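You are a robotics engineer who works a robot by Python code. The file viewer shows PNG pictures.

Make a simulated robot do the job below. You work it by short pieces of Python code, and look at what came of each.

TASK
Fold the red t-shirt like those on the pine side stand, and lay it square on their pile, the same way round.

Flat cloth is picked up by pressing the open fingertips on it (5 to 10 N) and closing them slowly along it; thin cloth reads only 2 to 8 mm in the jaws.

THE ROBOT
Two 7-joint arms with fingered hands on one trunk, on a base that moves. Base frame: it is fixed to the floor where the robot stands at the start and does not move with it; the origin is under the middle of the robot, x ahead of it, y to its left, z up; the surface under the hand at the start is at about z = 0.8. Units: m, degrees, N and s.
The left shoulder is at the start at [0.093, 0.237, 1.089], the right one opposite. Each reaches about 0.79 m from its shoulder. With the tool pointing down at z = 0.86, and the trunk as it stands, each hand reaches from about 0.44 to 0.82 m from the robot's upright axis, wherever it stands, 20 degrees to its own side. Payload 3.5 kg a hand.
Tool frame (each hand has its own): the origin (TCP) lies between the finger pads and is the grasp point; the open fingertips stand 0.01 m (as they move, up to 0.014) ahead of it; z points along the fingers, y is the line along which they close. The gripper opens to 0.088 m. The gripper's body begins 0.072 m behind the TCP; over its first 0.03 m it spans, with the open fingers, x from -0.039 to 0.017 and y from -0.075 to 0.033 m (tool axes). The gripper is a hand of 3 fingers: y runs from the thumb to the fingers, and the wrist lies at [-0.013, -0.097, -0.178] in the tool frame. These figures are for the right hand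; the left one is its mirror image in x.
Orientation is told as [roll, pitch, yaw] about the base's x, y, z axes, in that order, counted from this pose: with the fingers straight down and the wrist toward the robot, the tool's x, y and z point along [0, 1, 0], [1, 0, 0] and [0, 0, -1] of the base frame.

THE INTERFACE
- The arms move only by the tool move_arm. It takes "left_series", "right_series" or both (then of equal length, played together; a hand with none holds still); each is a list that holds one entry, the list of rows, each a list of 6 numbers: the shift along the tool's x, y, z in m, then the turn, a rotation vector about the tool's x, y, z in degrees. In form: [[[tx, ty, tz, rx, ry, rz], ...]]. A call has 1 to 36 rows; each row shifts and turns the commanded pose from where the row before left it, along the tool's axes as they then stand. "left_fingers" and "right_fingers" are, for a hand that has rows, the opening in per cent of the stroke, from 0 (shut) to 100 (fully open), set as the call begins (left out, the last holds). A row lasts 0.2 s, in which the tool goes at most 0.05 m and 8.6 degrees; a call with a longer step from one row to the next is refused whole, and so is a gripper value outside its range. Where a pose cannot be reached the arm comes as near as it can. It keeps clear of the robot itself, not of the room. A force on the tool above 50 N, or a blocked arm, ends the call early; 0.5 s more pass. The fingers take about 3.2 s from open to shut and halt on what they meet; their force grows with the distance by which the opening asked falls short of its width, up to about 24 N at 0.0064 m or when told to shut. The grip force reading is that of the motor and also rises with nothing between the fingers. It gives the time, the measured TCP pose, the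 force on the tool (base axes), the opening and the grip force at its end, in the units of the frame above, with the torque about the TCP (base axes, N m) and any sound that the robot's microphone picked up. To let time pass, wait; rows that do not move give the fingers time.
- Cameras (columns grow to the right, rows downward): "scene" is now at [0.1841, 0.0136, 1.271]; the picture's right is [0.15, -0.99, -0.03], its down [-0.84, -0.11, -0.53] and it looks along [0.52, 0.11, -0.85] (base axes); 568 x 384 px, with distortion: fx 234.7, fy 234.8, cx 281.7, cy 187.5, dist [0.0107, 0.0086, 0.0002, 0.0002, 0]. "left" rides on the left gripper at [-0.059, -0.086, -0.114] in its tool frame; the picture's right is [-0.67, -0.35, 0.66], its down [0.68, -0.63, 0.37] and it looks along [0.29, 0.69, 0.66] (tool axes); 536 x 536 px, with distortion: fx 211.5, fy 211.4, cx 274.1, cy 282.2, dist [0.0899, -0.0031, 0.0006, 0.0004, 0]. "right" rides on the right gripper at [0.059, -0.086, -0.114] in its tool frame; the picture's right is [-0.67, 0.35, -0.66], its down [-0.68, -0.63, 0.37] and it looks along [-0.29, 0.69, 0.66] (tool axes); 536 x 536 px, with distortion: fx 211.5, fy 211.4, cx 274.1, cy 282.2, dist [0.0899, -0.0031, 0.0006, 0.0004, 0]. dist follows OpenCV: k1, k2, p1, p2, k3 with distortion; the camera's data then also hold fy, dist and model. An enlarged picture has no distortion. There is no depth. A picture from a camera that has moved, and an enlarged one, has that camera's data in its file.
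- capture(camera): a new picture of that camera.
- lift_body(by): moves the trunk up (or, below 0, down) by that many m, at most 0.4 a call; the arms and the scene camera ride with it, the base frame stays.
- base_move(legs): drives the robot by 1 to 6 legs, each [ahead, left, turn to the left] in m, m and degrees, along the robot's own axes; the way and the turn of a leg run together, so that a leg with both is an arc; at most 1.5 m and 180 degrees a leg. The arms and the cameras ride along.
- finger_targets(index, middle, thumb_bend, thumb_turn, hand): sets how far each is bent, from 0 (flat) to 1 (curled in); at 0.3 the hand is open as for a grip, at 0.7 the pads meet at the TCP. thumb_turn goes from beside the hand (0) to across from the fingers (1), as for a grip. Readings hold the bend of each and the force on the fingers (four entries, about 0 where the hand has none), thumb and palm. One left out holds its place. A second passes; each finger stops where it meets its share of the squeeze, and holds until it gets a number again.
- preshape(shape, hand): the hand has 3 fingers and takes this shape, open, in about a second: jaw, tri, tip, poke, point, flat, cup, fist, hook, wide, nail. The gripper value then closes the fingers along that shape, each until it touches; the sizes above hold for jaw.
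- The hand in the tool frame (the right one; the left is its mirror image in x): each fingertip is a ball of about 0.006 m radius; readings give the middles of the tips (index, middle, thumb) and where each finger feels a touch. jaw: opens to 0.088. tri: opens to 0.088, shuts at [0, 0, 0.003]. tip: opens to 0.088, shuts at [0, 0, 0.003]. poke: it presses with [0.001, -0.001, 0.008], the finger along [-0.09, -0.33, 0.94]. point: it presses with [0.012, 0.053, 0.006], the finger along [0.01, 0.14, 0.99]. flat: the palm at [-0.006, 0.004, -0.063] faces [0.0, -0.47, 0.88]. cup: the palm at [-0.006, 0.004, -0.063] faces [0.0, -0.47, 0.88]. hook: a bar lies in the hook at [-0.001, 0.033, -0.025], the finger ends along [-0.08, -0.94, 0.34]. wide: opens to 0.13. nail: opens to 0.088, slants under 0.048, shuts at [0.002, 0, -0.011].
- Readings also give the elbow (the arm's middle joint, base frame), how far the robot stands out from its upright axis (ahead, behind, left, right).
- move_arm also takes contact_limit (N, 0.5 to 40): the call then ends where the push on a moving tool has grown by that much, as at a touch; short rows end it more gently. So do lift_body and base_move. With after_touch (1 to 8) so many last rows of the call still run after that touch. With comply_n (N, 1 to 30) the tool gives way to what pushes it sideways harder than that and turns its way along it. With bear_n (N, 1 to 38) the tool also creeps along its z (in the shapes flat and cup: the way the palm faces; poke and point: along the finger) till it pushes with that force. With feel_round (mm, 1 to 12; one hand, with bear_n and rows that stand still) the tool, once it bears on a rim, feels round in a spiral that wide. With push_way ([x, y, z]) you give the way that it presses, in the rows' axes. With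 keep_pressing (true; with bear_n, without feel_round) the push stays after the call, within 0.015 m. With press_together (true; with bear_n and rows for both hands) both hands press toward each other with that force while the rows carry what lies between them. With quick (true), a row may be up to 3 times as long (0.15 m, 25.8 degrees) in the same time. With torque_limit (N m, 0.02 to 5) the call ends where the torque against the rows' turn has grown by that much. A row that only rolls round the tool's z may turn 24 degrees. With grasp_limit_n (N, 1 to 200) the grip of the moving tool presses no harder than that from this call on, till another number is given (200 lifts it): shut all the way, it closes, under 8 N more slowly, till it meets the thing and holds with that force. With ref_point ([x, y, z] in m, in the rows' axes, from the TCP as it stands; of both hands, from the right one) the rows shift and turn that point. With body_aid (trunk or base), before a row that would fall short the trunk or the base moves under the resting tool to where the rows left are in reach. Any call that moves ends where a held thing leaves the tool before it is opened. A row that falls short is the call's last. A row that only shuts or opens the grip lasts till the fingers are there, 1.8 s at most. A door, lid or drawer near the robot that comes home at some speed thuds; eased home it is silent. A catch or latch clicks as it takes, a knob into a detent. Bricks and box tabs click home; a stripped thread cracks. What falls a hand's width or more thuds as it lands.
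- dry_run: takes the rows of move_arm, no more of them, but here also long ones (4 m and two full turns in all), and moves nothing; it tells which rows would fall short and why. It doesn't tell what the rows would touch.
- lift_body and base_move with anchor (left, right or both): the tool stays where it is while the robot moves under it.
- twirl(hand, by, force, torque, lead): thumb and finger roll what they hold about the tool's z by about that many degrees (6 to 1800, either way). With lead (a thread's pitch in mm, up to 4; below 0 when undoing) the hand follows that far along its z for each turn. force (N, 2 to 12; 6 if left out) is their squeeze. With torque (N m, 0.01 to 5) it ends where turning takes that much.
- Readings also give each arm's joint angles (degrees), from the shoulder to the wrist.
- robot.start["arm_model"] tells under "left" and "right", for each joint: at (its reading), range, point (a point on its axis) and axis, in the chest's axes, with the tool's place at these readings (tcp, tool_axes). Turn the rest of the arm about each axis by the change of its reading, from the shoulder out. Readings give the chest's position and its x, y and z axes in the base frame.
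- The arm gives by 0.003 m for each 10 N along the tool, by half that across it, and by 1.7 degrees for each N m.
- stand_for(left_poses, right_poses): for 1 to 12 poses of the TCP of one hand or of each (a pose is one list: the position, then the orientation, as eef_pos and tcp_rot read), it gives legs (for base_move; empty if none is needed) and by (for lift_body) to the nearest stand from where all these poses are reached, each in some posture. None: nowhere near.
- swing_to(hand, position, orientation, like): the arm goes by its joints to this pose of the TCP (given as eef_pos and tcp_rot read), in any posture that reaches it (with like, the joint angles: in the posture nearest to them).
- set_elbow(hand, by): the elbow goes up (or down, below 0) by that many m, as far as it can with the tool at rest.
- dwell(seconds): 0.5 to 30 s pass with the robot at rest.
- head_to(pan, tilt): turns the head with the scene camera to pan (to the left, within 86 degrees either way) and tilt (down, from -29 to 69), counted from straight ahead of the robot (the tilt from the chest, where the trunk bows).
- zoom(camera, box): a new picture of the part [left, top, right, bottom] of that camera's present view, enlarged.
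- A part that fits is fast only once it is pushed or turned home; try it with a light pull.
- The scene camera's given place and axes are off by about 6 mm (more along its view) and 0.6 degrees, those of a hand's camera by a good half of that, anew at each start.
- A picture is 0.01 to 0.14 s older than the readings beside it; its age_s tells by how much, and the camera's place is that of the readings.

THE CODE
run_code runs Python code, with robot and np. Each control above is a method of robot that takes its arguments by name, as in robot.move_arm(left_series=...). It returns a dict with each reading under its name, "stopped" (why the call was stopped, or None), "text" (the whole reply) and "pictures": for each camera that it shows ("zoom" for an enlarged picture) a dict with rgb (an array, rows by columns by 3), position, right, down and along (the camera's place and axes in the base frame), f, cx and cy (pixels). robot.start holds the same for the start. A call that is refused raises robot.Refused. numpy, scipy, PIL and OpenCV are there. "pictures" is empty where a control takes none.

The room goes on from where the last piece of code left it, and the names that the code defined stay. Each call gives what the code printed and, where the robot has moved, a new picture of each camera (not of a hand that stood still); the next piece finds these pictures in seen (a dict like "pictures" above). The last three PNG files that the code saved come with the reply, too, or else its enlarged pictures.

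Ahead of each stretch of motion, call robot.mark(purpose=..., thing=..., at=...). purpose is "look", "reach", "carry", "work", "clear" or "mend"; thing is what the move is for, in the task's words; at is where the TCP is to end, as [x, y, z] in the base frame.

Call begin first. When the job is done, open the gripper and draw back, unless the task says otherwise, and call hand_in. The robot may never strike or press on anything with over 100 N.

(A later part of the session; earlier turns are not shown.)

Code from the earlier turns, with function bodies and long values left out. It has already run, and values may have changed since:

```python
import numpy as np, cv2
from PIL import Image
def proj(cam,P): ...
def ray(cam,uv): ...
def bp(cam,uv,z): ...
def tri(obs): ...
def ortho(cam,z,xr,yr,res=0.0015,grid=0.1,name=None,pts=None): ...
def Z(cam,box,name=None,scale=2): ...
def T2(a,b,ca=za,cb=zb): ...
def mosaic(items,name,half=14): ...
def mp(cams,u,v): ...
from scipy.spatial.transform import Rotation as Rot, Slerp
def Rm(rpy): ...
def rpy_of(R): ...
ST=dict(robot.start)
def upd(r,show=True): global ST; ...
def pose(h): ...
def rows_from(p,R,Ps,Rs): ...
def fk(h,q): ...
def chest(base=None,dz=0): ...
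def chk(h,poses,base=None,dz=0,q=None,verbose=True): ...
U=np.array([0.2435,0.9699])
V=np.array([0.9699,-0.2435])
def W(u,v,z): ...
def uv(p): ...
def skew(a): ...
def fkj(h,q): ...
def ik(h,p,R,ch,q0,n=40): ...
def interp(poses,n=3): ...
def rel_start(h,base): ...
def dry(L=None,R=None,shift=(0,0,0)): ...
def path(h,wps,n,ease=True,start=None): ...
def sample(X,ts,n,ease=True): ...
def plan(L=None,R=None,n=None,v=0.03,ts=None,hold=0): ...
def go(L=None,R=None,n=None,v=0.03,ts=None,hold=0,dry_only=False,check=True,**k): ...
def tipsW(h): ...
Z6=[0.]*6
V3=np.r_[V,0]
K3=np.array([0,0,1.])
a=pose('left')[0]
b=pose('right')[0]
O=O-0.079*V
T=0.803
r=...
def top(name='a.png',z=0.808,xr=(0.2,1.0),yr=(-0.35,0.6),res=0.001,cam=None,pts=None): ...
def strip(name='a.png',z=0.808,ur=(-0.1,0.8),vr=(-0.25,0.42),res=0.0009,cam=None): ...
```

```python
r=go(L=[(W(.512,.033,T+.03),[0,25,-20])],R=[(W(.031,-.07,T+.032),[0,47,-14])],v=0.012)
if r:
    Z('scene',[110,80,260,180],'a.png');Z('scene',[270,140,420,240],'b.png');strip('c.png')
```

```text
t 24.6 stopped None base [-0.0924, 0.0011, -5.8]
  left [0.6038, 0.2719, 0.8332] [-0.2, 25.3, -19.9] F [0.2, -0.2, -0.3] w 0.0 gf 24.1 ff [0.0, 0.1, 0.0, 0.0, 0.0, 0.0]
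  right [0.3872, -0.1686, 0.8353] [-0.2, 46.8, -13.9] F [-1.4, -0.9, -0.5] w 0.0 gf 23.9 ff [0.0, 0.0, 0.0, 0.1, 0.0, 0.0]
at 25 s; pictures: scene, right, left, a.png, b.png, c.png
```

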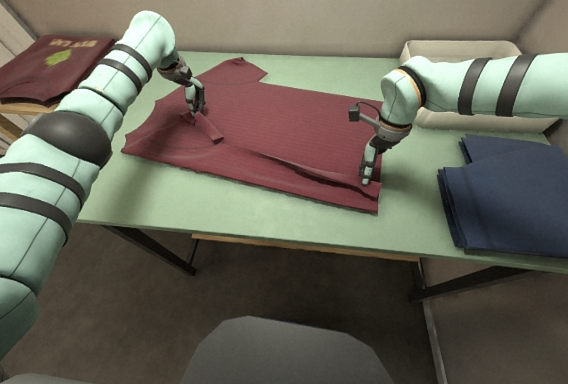

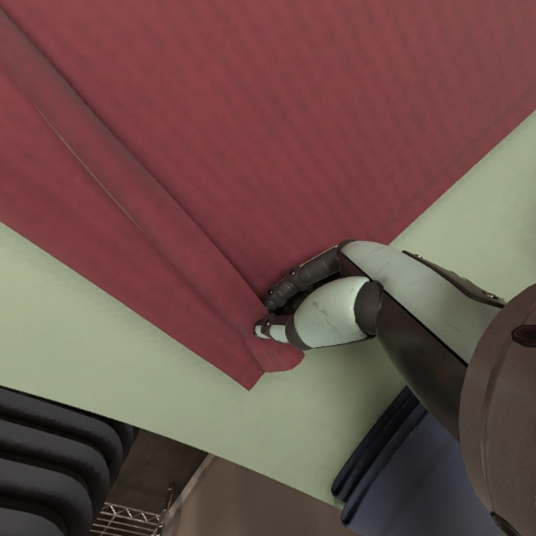

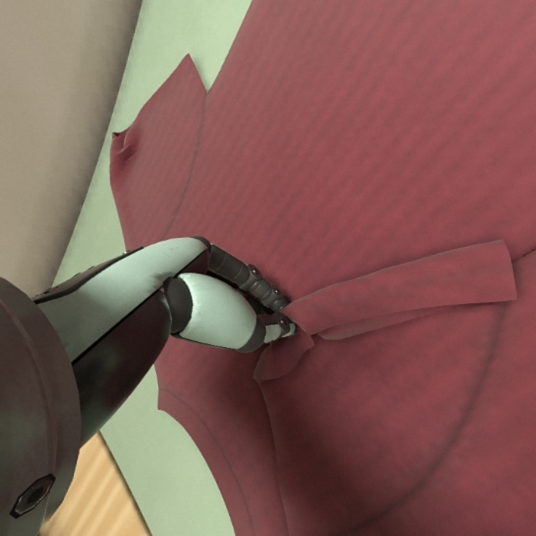

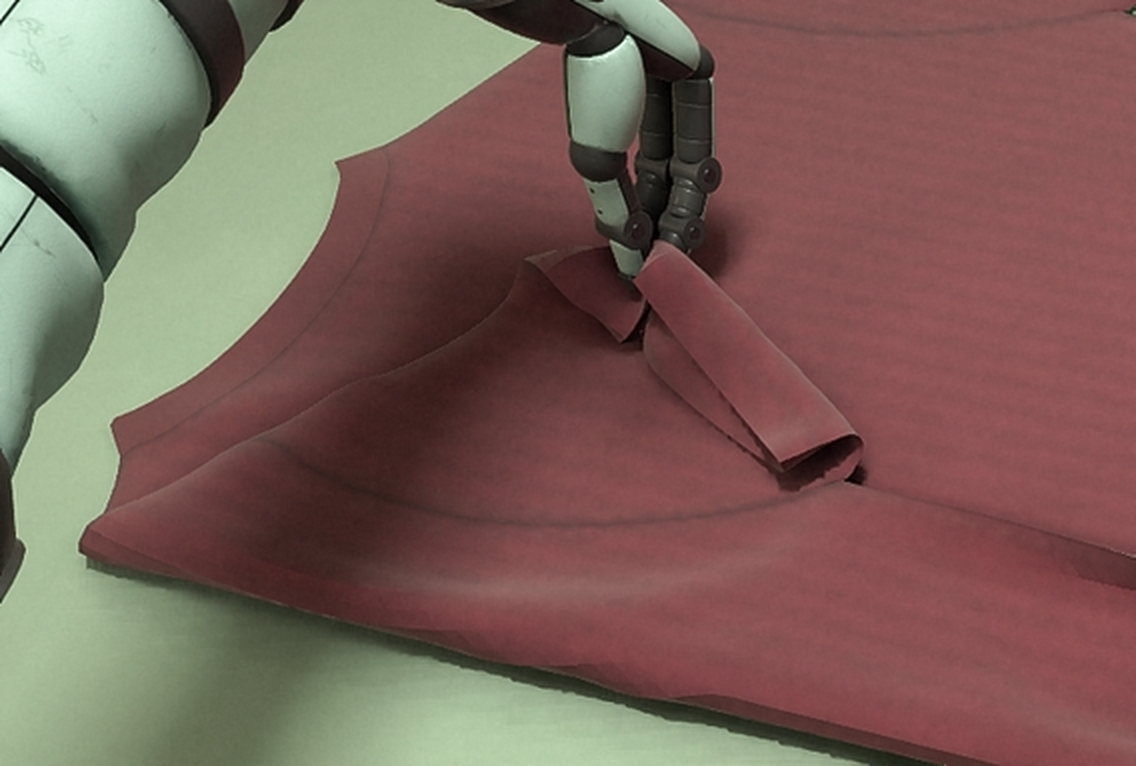

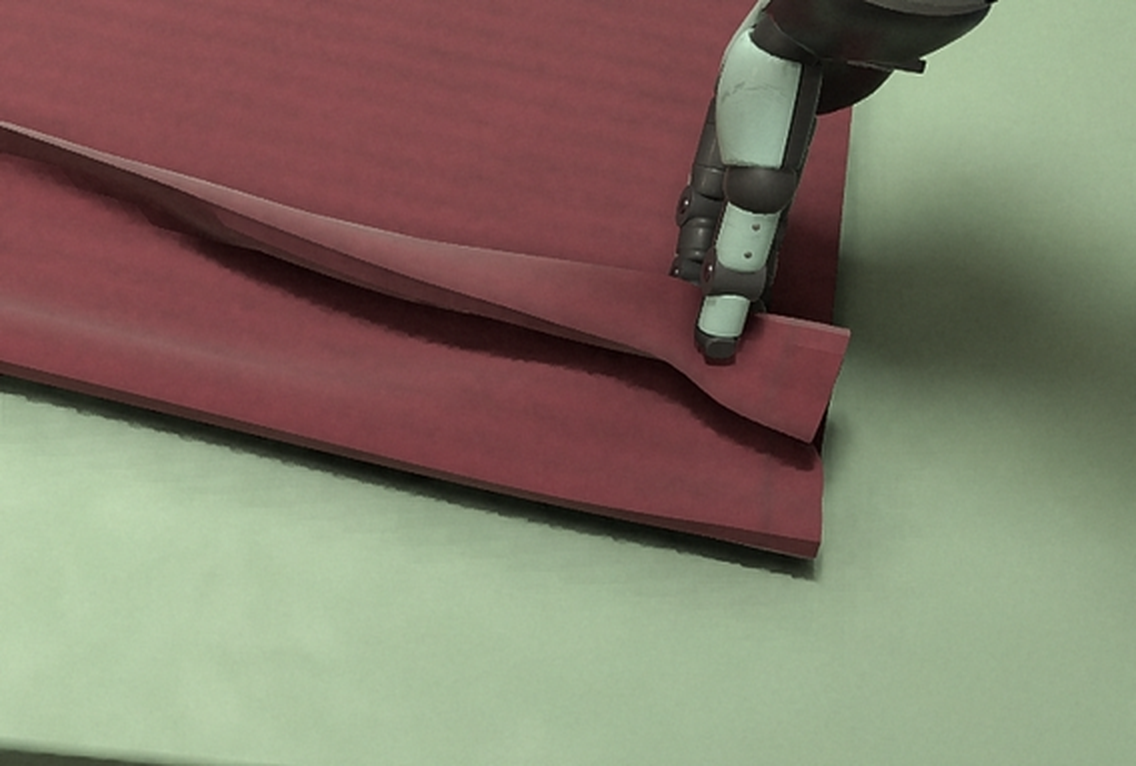

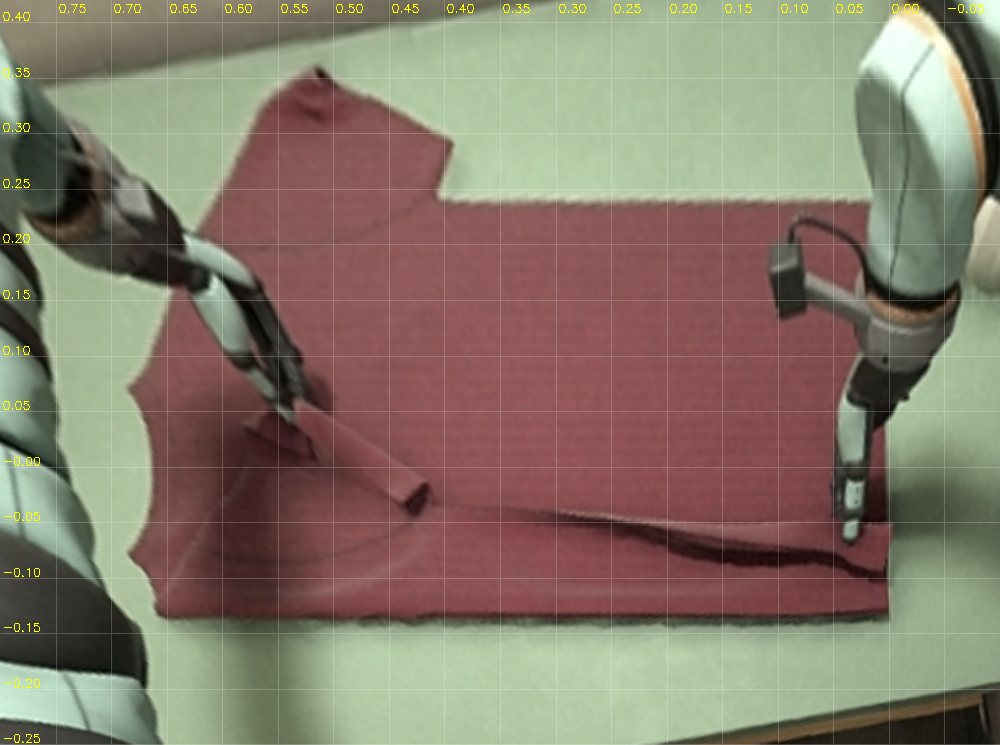

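```python
robot.mark(purpose='clear',thing='red t-shirt: let go of the near side',at=W(.512,.045,T+.035).tolist())
r=go(L=[(W(.512,.045,T+.036),[0,17,-20])],R=[(W(.031,-.058,T+.038),[0,32,-14])],n=7,left_fingers=50,right_fingers=50)
if r:
    Z('scene',[110,80,260,180],'a.png');Z('scene',[270,140,420,240],'b.png');strip('c.png')
```

```text
t 26.7 stopped None base [-0.0924, 0.0011, -5.8]
  left [0.6156, 0.2701, 0.839] [0.1, 16.9, -19.9] F [-0.7, 0.9, 0.5] w 0.0442 gf 0.0 ff [0.0, 0.0, 0.1, 0.1, 0.0, 0.0]
  right [0.3994, -0.171, 0.8409] [0.1, 32.6, -14.2] F [0.2, -0.6, -0.6] w 0.0446 gf 0.0 ff [0.0, 0.0, 0.1, 0.1, 0.0, 0.0]
at 27 s; pictures: scene, right, left, a.png, b.png, c.png
```

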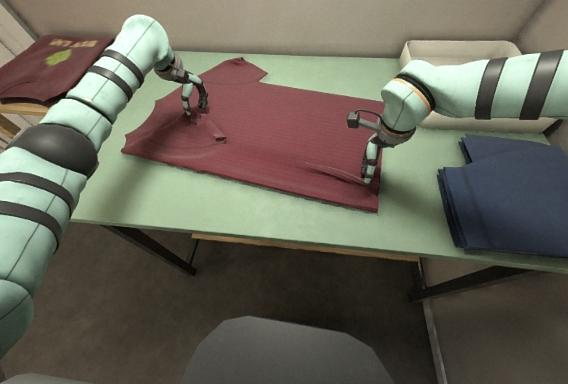

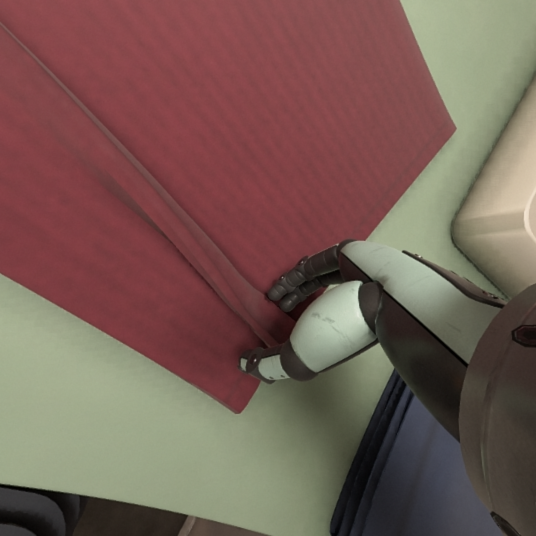

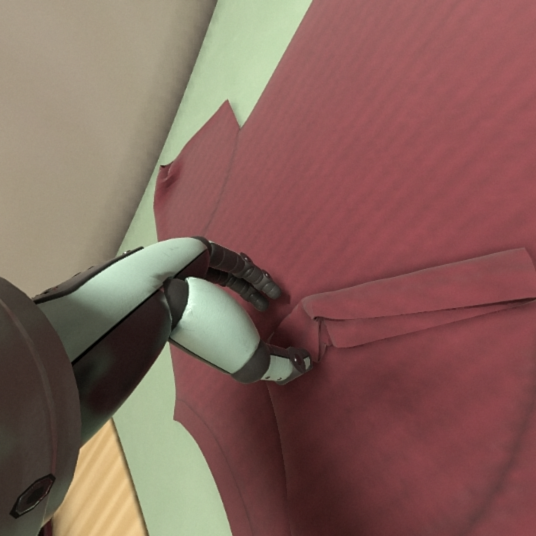

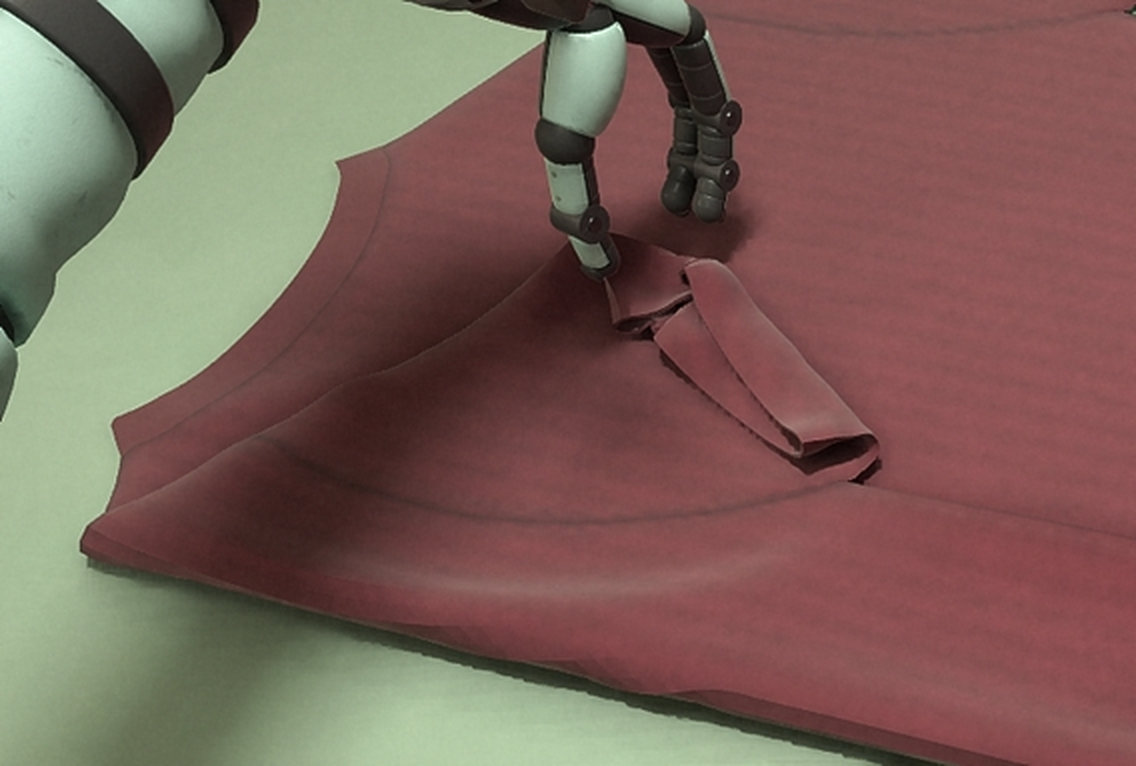

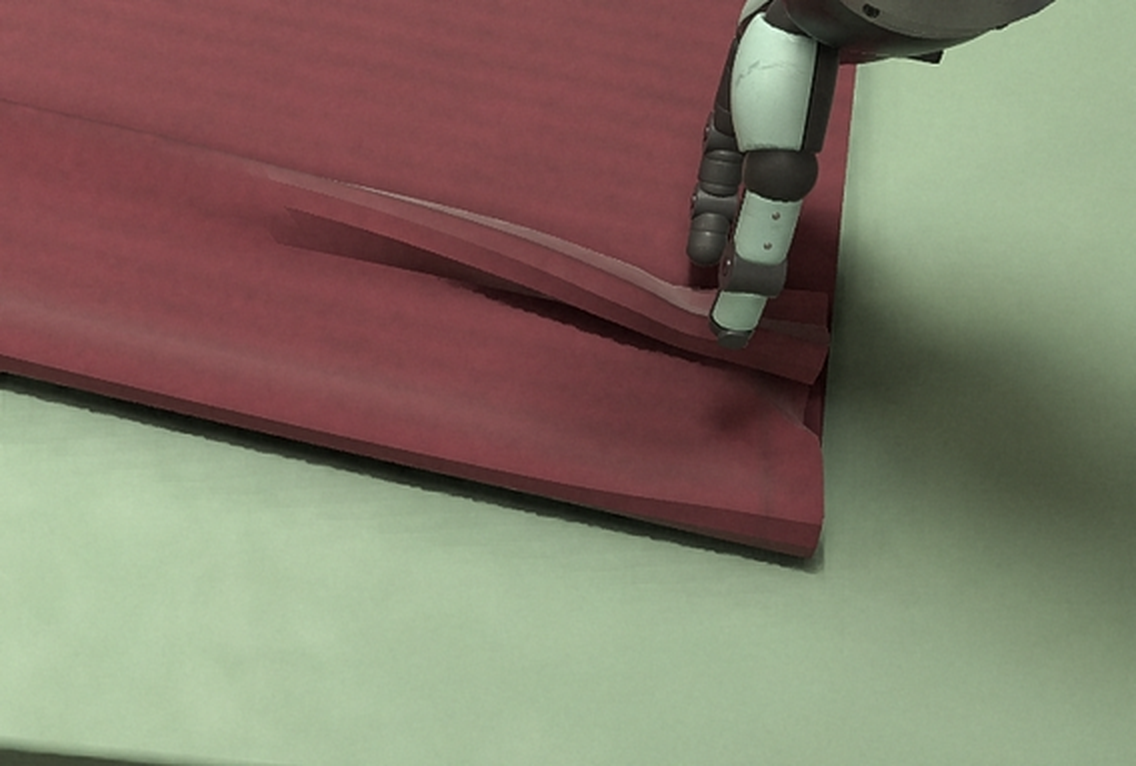

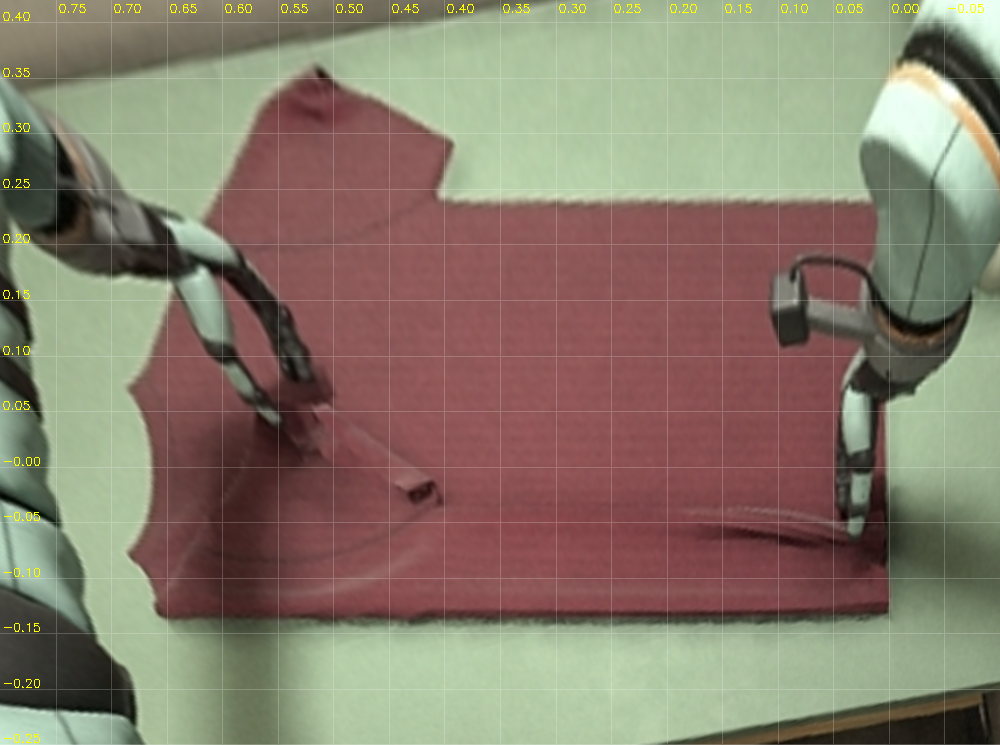

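```python
za=Z('scene',[170,95,245,155],'a.png');zb=Z('left',[280,180,536,436],'b.png');zc=Z('right',[130,200,350,420],'c.png')
```

```text
at 27 s; pictures: a.png, b.png, c.png
```

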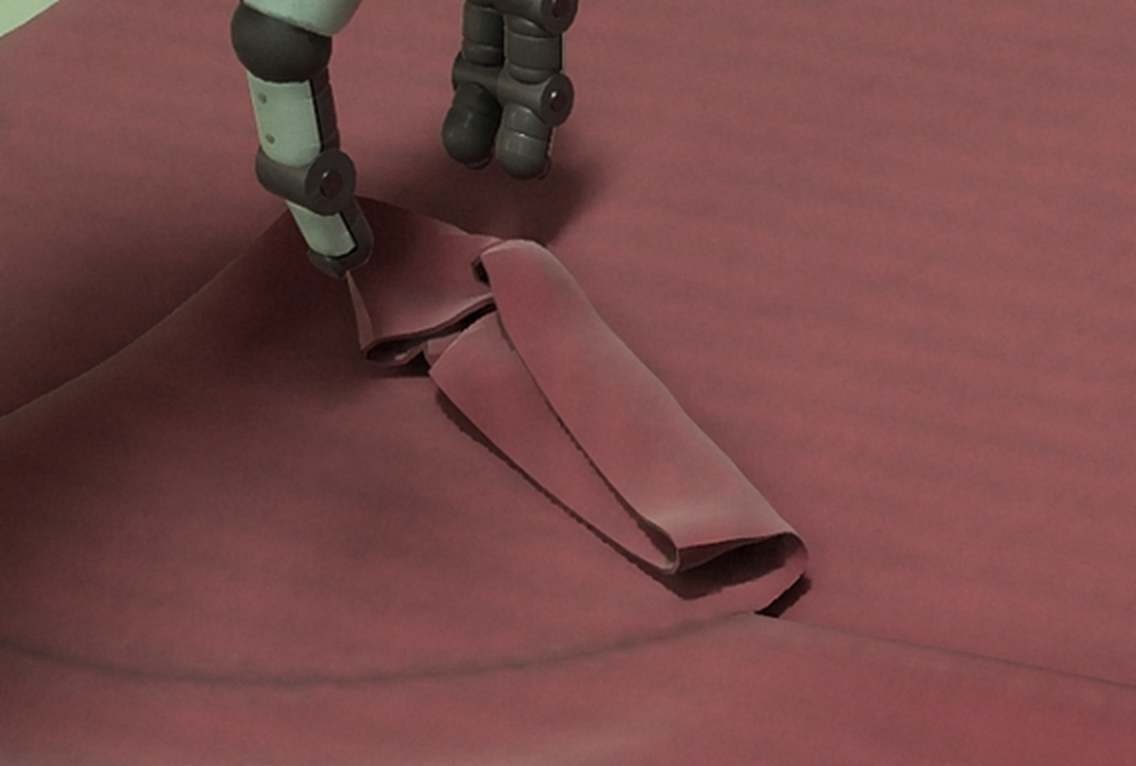

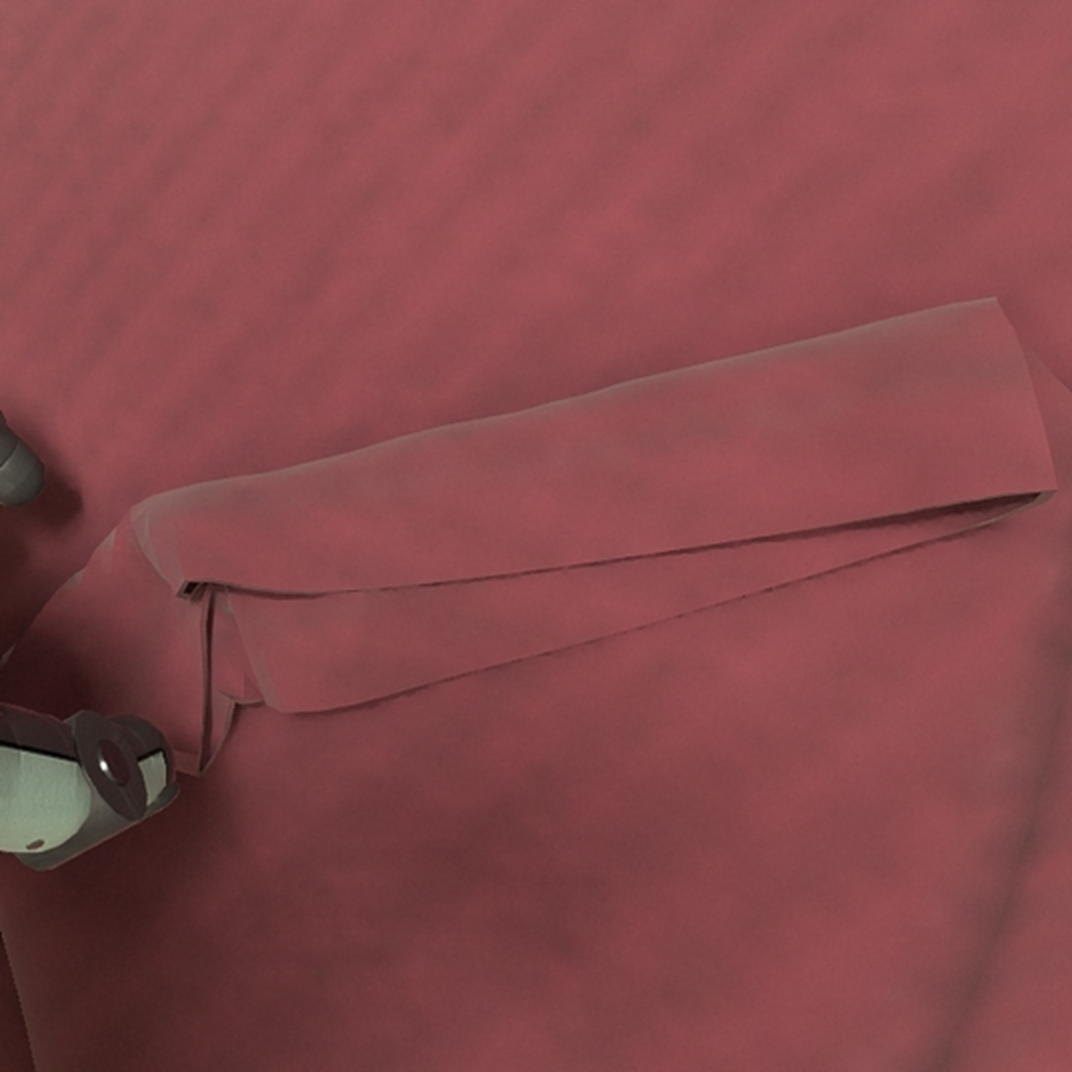

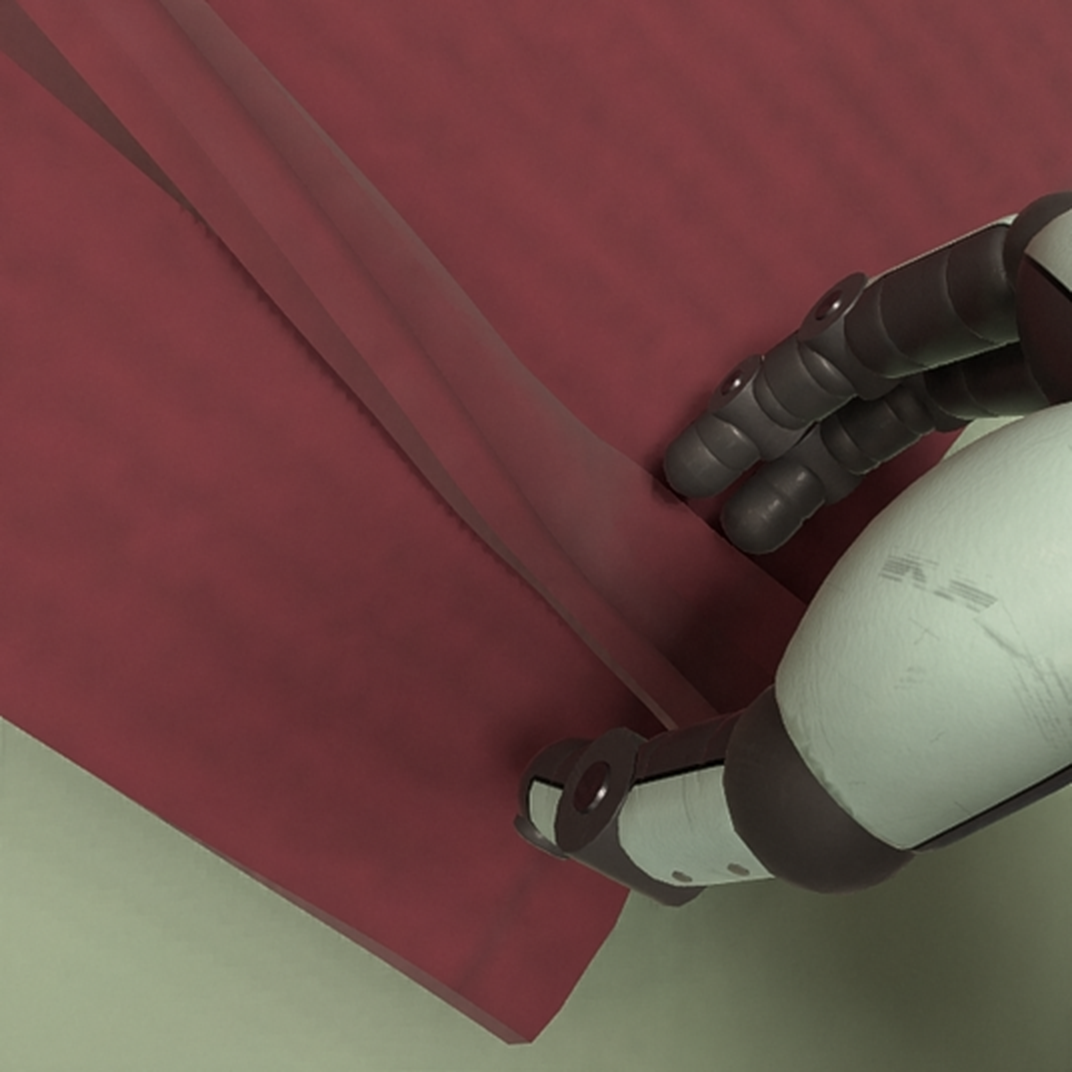

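```python
for n,a,b in [('tip',(366,352),(200,772)),('inner',(431,374),(275,710)),('junction',(478,264),(180,592)),('end',(678,550),(1055,490)),('looptop',(790,533),(995,298))]:
    p,e=T2(a,b,za,zb);print(n,uv(p),p[2],e)
for h in ('left','right'): print(h,[(uv(t).tolist(),round(t[2],3)) for t in tipsW(h)])
for z in (0.815,0.825):
    print(z,[uv(bp(zc,(a[0]/2,a[1]/2),z)).tolist() for a in [(670,728),(470,530),(190,205),(690,505),(520,1043)]])
```

```text
tip [0.523 0.012] 0.8102 [array([ 4.9, -0.2]), array([-1.4,  5.7])]
inner [0.505 0.01 ] 0.8102 [array([ 5.8, -0.9]), array([-1. ,  7.2])]
junction [0.499 0.031] 0.8249 [array([ 6. , -1.9]), array([-0.3,  7.9])]
end [ 0.418 -0.035] 0.8256 [array([ 8.5, -4.1]), array([ 2.6, 17. ])]
looptop [ 0.402 -0.018] 0.8198 [array([ 9.2, -6.3]), array([ 3.9, 18.5])]
left [([0.505, 0.069], np.float64(0.828)), ([0.519, 0.071], np.float64(0.828)), ([0.515, 0.017], np.float64(0.846))]
right [([0.036, -0.036], np.float64(0.823)), ([0.023, -0.036], np.float64(0.824)), ([0.032, -0.084], np.float64(0.854))]
0.815 [[0.004, -0.07], [0.053, -0.068], [0.115, -0.06], [0.027, -0.04], [-0.011, -0.124]]
0.825 [[0.009, -0.07], [0.055, -0.068], [0.114, -0.06], [0.031, -0.042], [-0.005, -0.12]]
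at 27 s; pictures: none, as the robot has not moved
```

```python
robot.mark(purpose='work',thing='red t-shirt: brush the cuff and hem corner flat',at=W(.465,.135,.83).tolist())
r=go(L=[(W(.506,.015,.839),[0,-6,-20]),(W(.503,.02,.830),[0,-14,-20]),(W(.487,.07,.830),[0,-14,-20]),(W(.467,.135,.830),[0,-14,-20])],
     R=[(W(.034,-.064,.840),[0,0,-14]),(W(.035,-.058,.829),[0,-10,-14]),(W(.035,-.02,.828),[0,-10,-14]),(W(.035,.03,.828),[0,-10,-14])],v=0.012)
if r:
    Z('scene',[110,80,260,180],'a.png');Z('scene',[270,130,420,230],'b.png');strip('c.png')
```

```text
t 32.2 stopped None base [-0.0924, 0.0011, -5.8]
  left [0.6931, 0.2043, 0.8298] [0.0, -14.0, -20.3] F [-0.8, 1.3, -0.5] w 0.0442 gf 0.1 ff [0.0, 0.0, 0.1, 0.0, 0.0, 0.0]
  right [0.485, -0.1897, 0.8281] [0.3, -9.9, -13.9] F [-0.6, -0.6, -0.4] w 0.0444 gf 0.1 ff [0.0, 0.0, 0.0, 0.0, 0.0, 0.0]
at 32 s; pictures: scene, right, left, a.png, b.png, c.png
```

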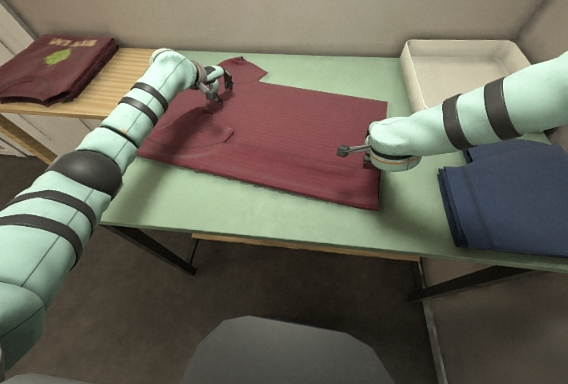

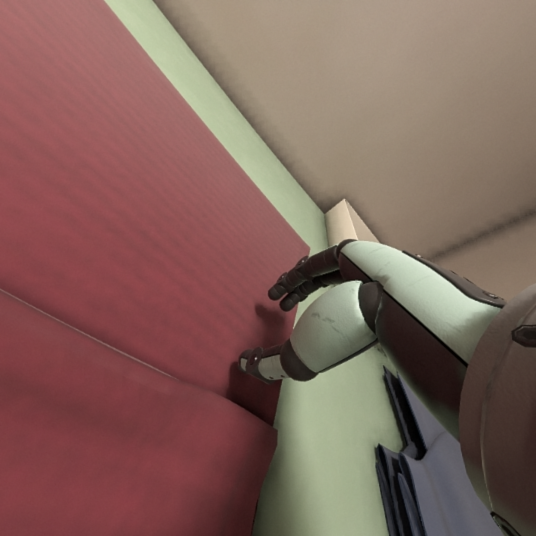

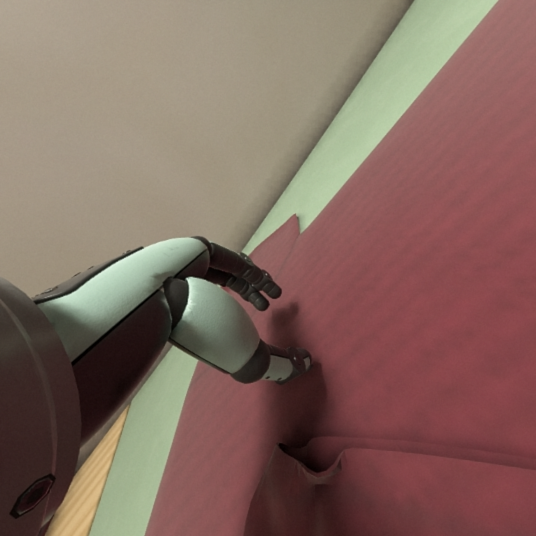

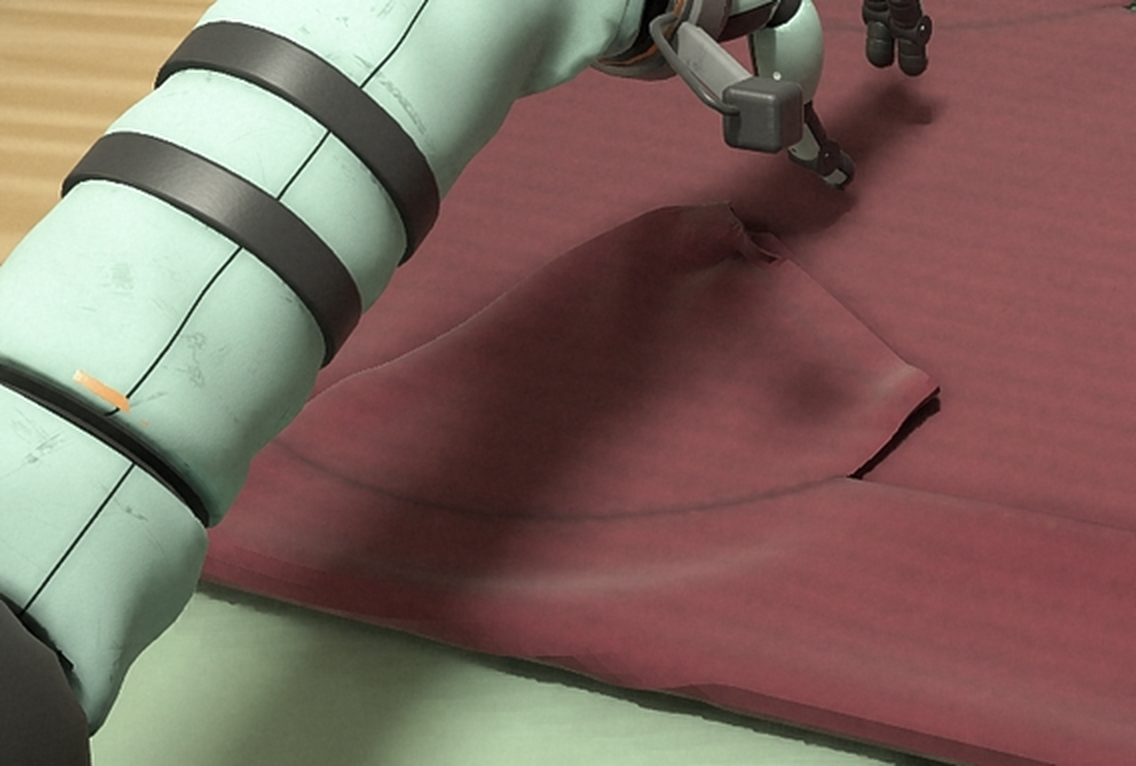

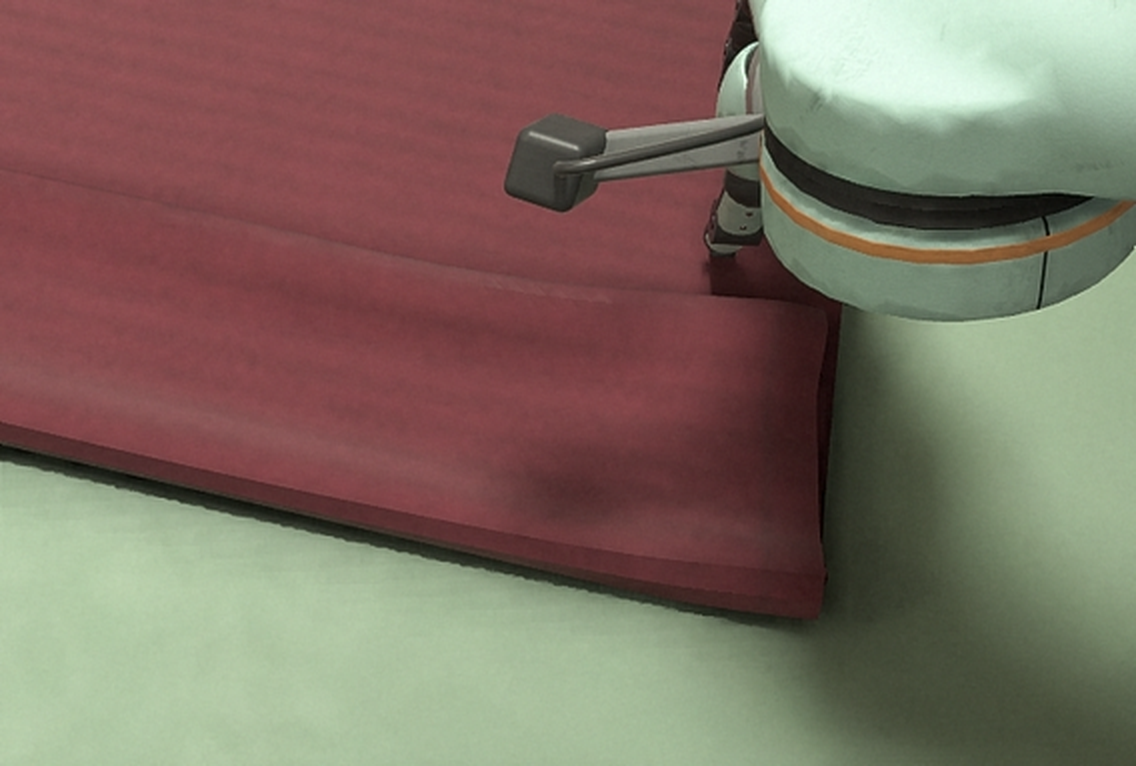

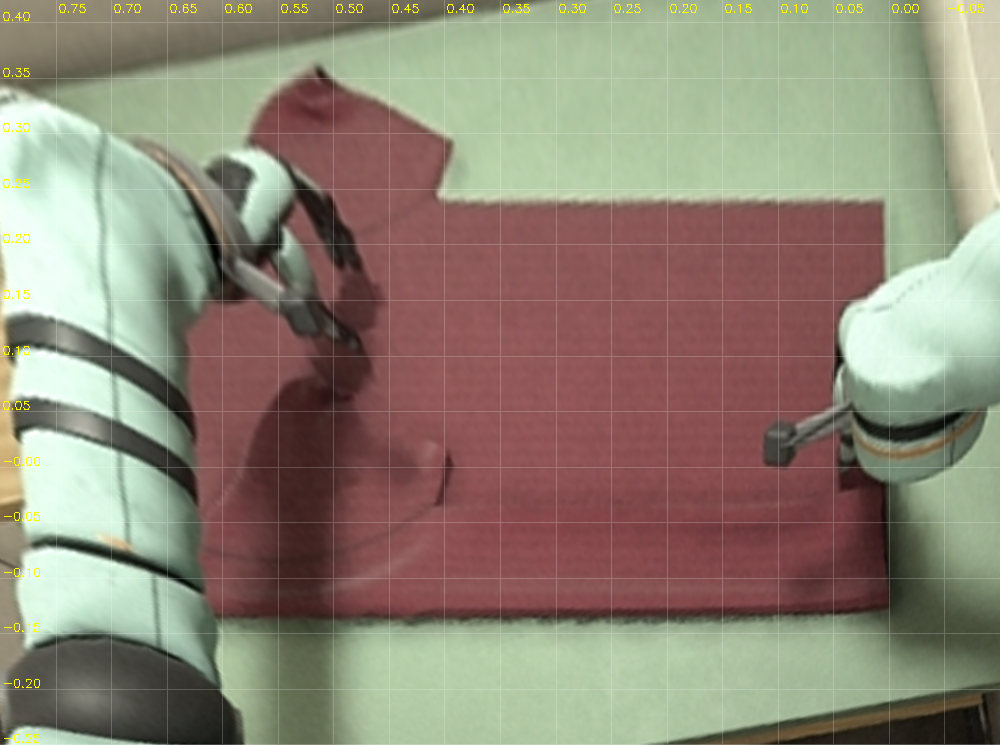

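```python
Lp=[(W(.505,.31,.85),[0,0,-14]),(W(.505,.31,.81),[0,0,-14]),(W(.505,.125,.96),[0,-15,-14]),(W(.505,-.03,.84),[0,-20,-20]),(W(.49,-.04,.835),[0,10,-20]),(W(.47,-.14,.835),[0,10,-20])]
Rp=[(W(.035,.203,.85),[0,0,-14]),(W(.035,.203,.81),[0,0,-14]),(W(.035,.13,.87),[0,-15,-14]),(W(.035,.07,.835),[0,-20,-14]),(W(.035,.06,.83),[0,10,-14]),(W(.035,-.03,.83),[0,10,-14])]
for hd in (-6,-14,-22):
  for by in (-0.04,0.0,0.04):
    s=''
    for bx in (0.03,0.06,0.09,0.12):
        b=[bx,by,hd]
        s+='  x%.2f L%3.0f R%3.0f'%(bx,chk('left',interp([rel_start('left',b)]+Lp),b,verbose=False)[0],chk('right',interp([rel_start('right',b)]+Rp),b,verbose=False)[0])
    print(hd,by,s)
print(ST['chest position'],ST['left_joint angles'],ST['right_joint angles'],ST['trunk travel left (down, up)'])
```

```text
-6 -0.04   x0.03 L 44 R  8  x0.06 L233 R 10  x0.09 L 61 R 11  x0.12 L 26 R 25
-6 0.0   x0.03 L 43 R 18  x0.06 L246 R 21  x0.09 L 21 R 24  x0.12 L 79 R 47
-6 0.04   x0.03 L 43 R 25  x0.06 L254 R 30  x0.09 L 42 R 35  x0.12 L 48 R 43
-14 -0.04   x0.03 L227 R  2  x0.06 L  5 R  4  x0.09 L 22 R  5  x0.12 L 35 R  5
-14 0.0   x0.03 L241 R 11  x0.06 L 17 R 14  x0.09 L 77 R 16  x0.12 L 77 R 18
-14 0.04   x0.03 L251 R 18  x0.06 L 27 R 22  x0.09 L 45 R 26  x0.12 L 84 R 35
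-22 -0.04   x0.03 L232 R  0  x0.06 L 13 R  0  x0.09 L 26 R  1  x0.12 L 38 R  1
-22 0.0   x0.03 L 11 R  5  x0.06 L 29 R  8  x0.09 L 43 R 11  x0.12 L 57 R 13
-22 0.04   x0.03 L 80 R 12  x0.06 L 79 R 16  x0.09 L 78 R 20  x0.12 L 82 R 23
[-0.0555, -0.0033, 1.089] [65.1, 38.7, -24.6, 51.8, 67.6, -52.8, 8.4] [120.1, 42.6, -128.7, 105.7, -155.3, 61.3, -69.9] [-0.17, 0.284]
at 32 s; pictures: none, as the robot has not moved
```

```python
def tobase(P,base):
    b=ST['robot x, y, heading'];dh=b[2]-base[2];Rz=Rot.from_euler('z',dh,degrees=True).as_matrix()
    return [(Rz@(np.array(p)-[base[0],base[1],0])+[b[0],b[1],0],np.array(r,float)+[0,0,dh]) for p,r in P]
def dryb(base,L=None,R=None,verbose=False):
    out=[]
    for h,P in (('left',L),('right',R)):
        if P is None: continue
        P=tobase(P,base);p,Rr=pose(h)
        t=robot.dry_run(**{h+'_series':[rows_from(p,Rr,[a for a,b in P],[Rm(b) for a,b in P])]})['text']
        t=[l for l in t.split('\n') if 'fingertips' not in l]
        out.append(h[0]+': '+('ok' if t[0].startswith('every') else ' | '.join(t)[:(900 if verbose else 150)]))
    print(base,*out)
for b in ([0.06,-0.03,-10],[0.08,-0.03,-10],[0.1,-0.03,-10],[0.06,-0.03,-16],[0.08,-0.03,-16],[0.08,0.0,-6]): dryb(b,Lp,Rp)
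```

```text
[0.06, -0.03, -10] l: left hand would fall short: row 2 (row 2: the arm is stretched; short by 0.03 m and 0.0 degrees; another posture of the arm reaches the last pose; wit r: right hand would fall short: row 4 (row 4: joint 3, 5 at its end (1 is at the shoulder); short by 0.012 m and 1.0 degrees; another posture of the arm 
[0.08, -0.03, -10] l: left hand would fall short: row 6 (row 6: joint 4 at its end (1 is at the shoulder); short by 0.007 m and 0.0 degrees; the last pose is in reach with  r: right hand would fall short: row 4 (row 4: joint 3, 5 at its end (1 is at the shoulder); short by 0.024 m and 2.0 degrees; another posture of the arm 
[0.1, -0.03, -10] l: left hand would fall short: row 6 (row 6: joint 1, 4 at its end (1 is at the shoulder); short by 0.023 m and 1.0 degrees; the last pose is in reach wi r: right hand would fall short: row 4 (row 4: joint 3, 5 at its end (1 is at the shoulder); short by 0.035 m and 3.0 degrees; another posture of the arm 
[0.06, -0.03, -16] l: ok r: right hand would fall short: row 4 (row 4: the arm would meet the robot's body; short by 0.013 m and 1.0 degrees; another posture of the arm reaches t
[0.08, -0.03, -16] l: left hand would fall short: row 6 (row 6: joint 1, 4 at its end (1 is at the shoulder); short by 0.02 m and 0.0 degrees; the last pose is in reach wit r: right hand would fall short: row 4 (row 4: the arm would meet the robot's body; short by 0.022 m and 2.0 degrees; another posture of the arm reaches t
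[0.08, 0.0, -6] l: left hand would fall short: row 6 (row 6: joint 4 at its end (1 is at the shoulder); short by 0.007 m and 0.0 degrees; the last pose is in reach with  r: right hand would fall short: row 3, 4, 5 (row 3: joint 3, 5 at its end (1 is at the shoulder); short by 0.009 m and 2.0 degrees; another posture of th
at 32 s; pictures: scene
```

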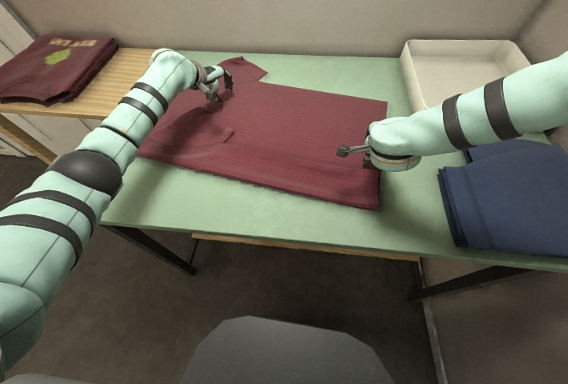

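```python
Rp=[(W(.035,.203,.85),[0,0,-12]),(W(.035,.203,.81),[0,0,-12]),(W(.035,.13,.87),[0,-6,-12]),(W(.035,.07,.835),[0,-8,-10]),(W(.035,.06,.83),[0,10,-10]),(W(.035,-.03,.83),[0,14,-10])]
for b in ([0.06,-0.03,-16],[0.065,-0.02,-15],[0.07,-0.03,-14],[0.06,-0.01,-16]): dryb(b,Lp,Rp)
```

```text
[0.06, -0.03, -16] l: ok r: ok
[0.065, -0.02, -15] l: left hand would fall short: row 6 (row 6: joint 1, 4 at its end (1 is at the shoulder); short by 0.009 m and 0.0 degrees; the last pose is in reach wi r: ok
[0.07, -0.03, -14] l: left hand would fall short: row 6 (row 6: joint 4 at its end (1 is at the shoulder); short by 0.007 m and 0.0 degrees; the last pose is in reach with  r: ok
[0.06, -0.01, -16] l: left hand would fall short: row 6 (row 6: joint 4 at its end (1 is at the shoulder); short by 0.017 m and 0.0 degrees; the last pose is in reach with  r: ok
at 32 s; pictures: scene
```

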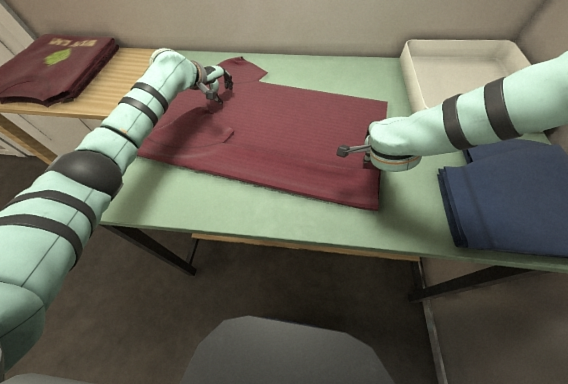

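```python
def drive_to(b,**k):
    c=ST['robot x, y, heading'];th=np.radians(c[2]);d=np.array(b[:2])-c[:2];turn=b[2]-c[2]
    # the leg is an arc: express the chord along the mean heading
    a=np.radians(turn);m=th+a/2;s=1 if abs(a)<1e-6 else (a/2)/np.sin(a/2)
    leg=[float(s*(d[0]*np.cos(m)+d[1]*np.sin(m))),float(s*(-d[0]*np.sin(m)+d[1]*np.cos(m))),float(turn)]
    print('leg',np.round(leg,3));return upd(robot.base_move(legs=[leg],**k))
B=[0.062,-0.03,-16]
robot.mark(purpose='reach',thing='red t-shirt, far sleeve and hem corner',at=W(.505,.31,.81).tolist())
r=go(L=[(pose('left')[0]+[0,0.005,0.025],[0,-12,-17])]+tobase([(W(.505,.295,.87),[0,-6,-14])],B),R=[(pose('right')[0]+[0,0,0.02],[0,-8,-11])]+tobase([(W(.035,.195,.86),[0,0,-12])],B),v=0.025,left_fingers=52,right_fingers=52)
if r:
    r=drive_to(B)
    strip('a.png')
```

```text
t 34.6 stopped None base [-0.0924, 0.0011, -5.8]
  left [0.6478, 0.3702, 0.8702] [0.1, -6.0, -3.5] F [0.3, 0.6, -0.9] w 0.0449 gf 0.0 ff [0.0, 0.0, 0.1, 0.0, 0.0, 0.0]
  right [0.5181, -0.0914, 0.8593] [-0.2, -0.1, -2.1] F [0.0, -1.8, 0.2] w 0.046 gf 0.1 ff [0.0, 0.0, 0.1, 0.0, 0.0, 0.0]
leg [ 1.58e-01 -1.00e-03 -1.02e+01]
t 36.7 stopped None base [0.0602, -0.0352, -16.1]
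  left [0.8588, 0.2007, 0.8701] [0.1, -6.0, -13.8] F [-0.5, 0.0, -0.5] w 0.0449 gf 0.1 ff [0.0, 0.0, 0.0, 0.1, 0.0, 0.0]
  right [0.6486, -0.2308, 0.8597] [-0.2, -0.2, -12.4] F [-0.1, 0.5, 0.7] w 0.046 gf 0.0 ff [0.0, 0.0, 0.0, 0.0, 0.0, 0.0]
at 37 s; pictures: scene, right, left, a.png
```

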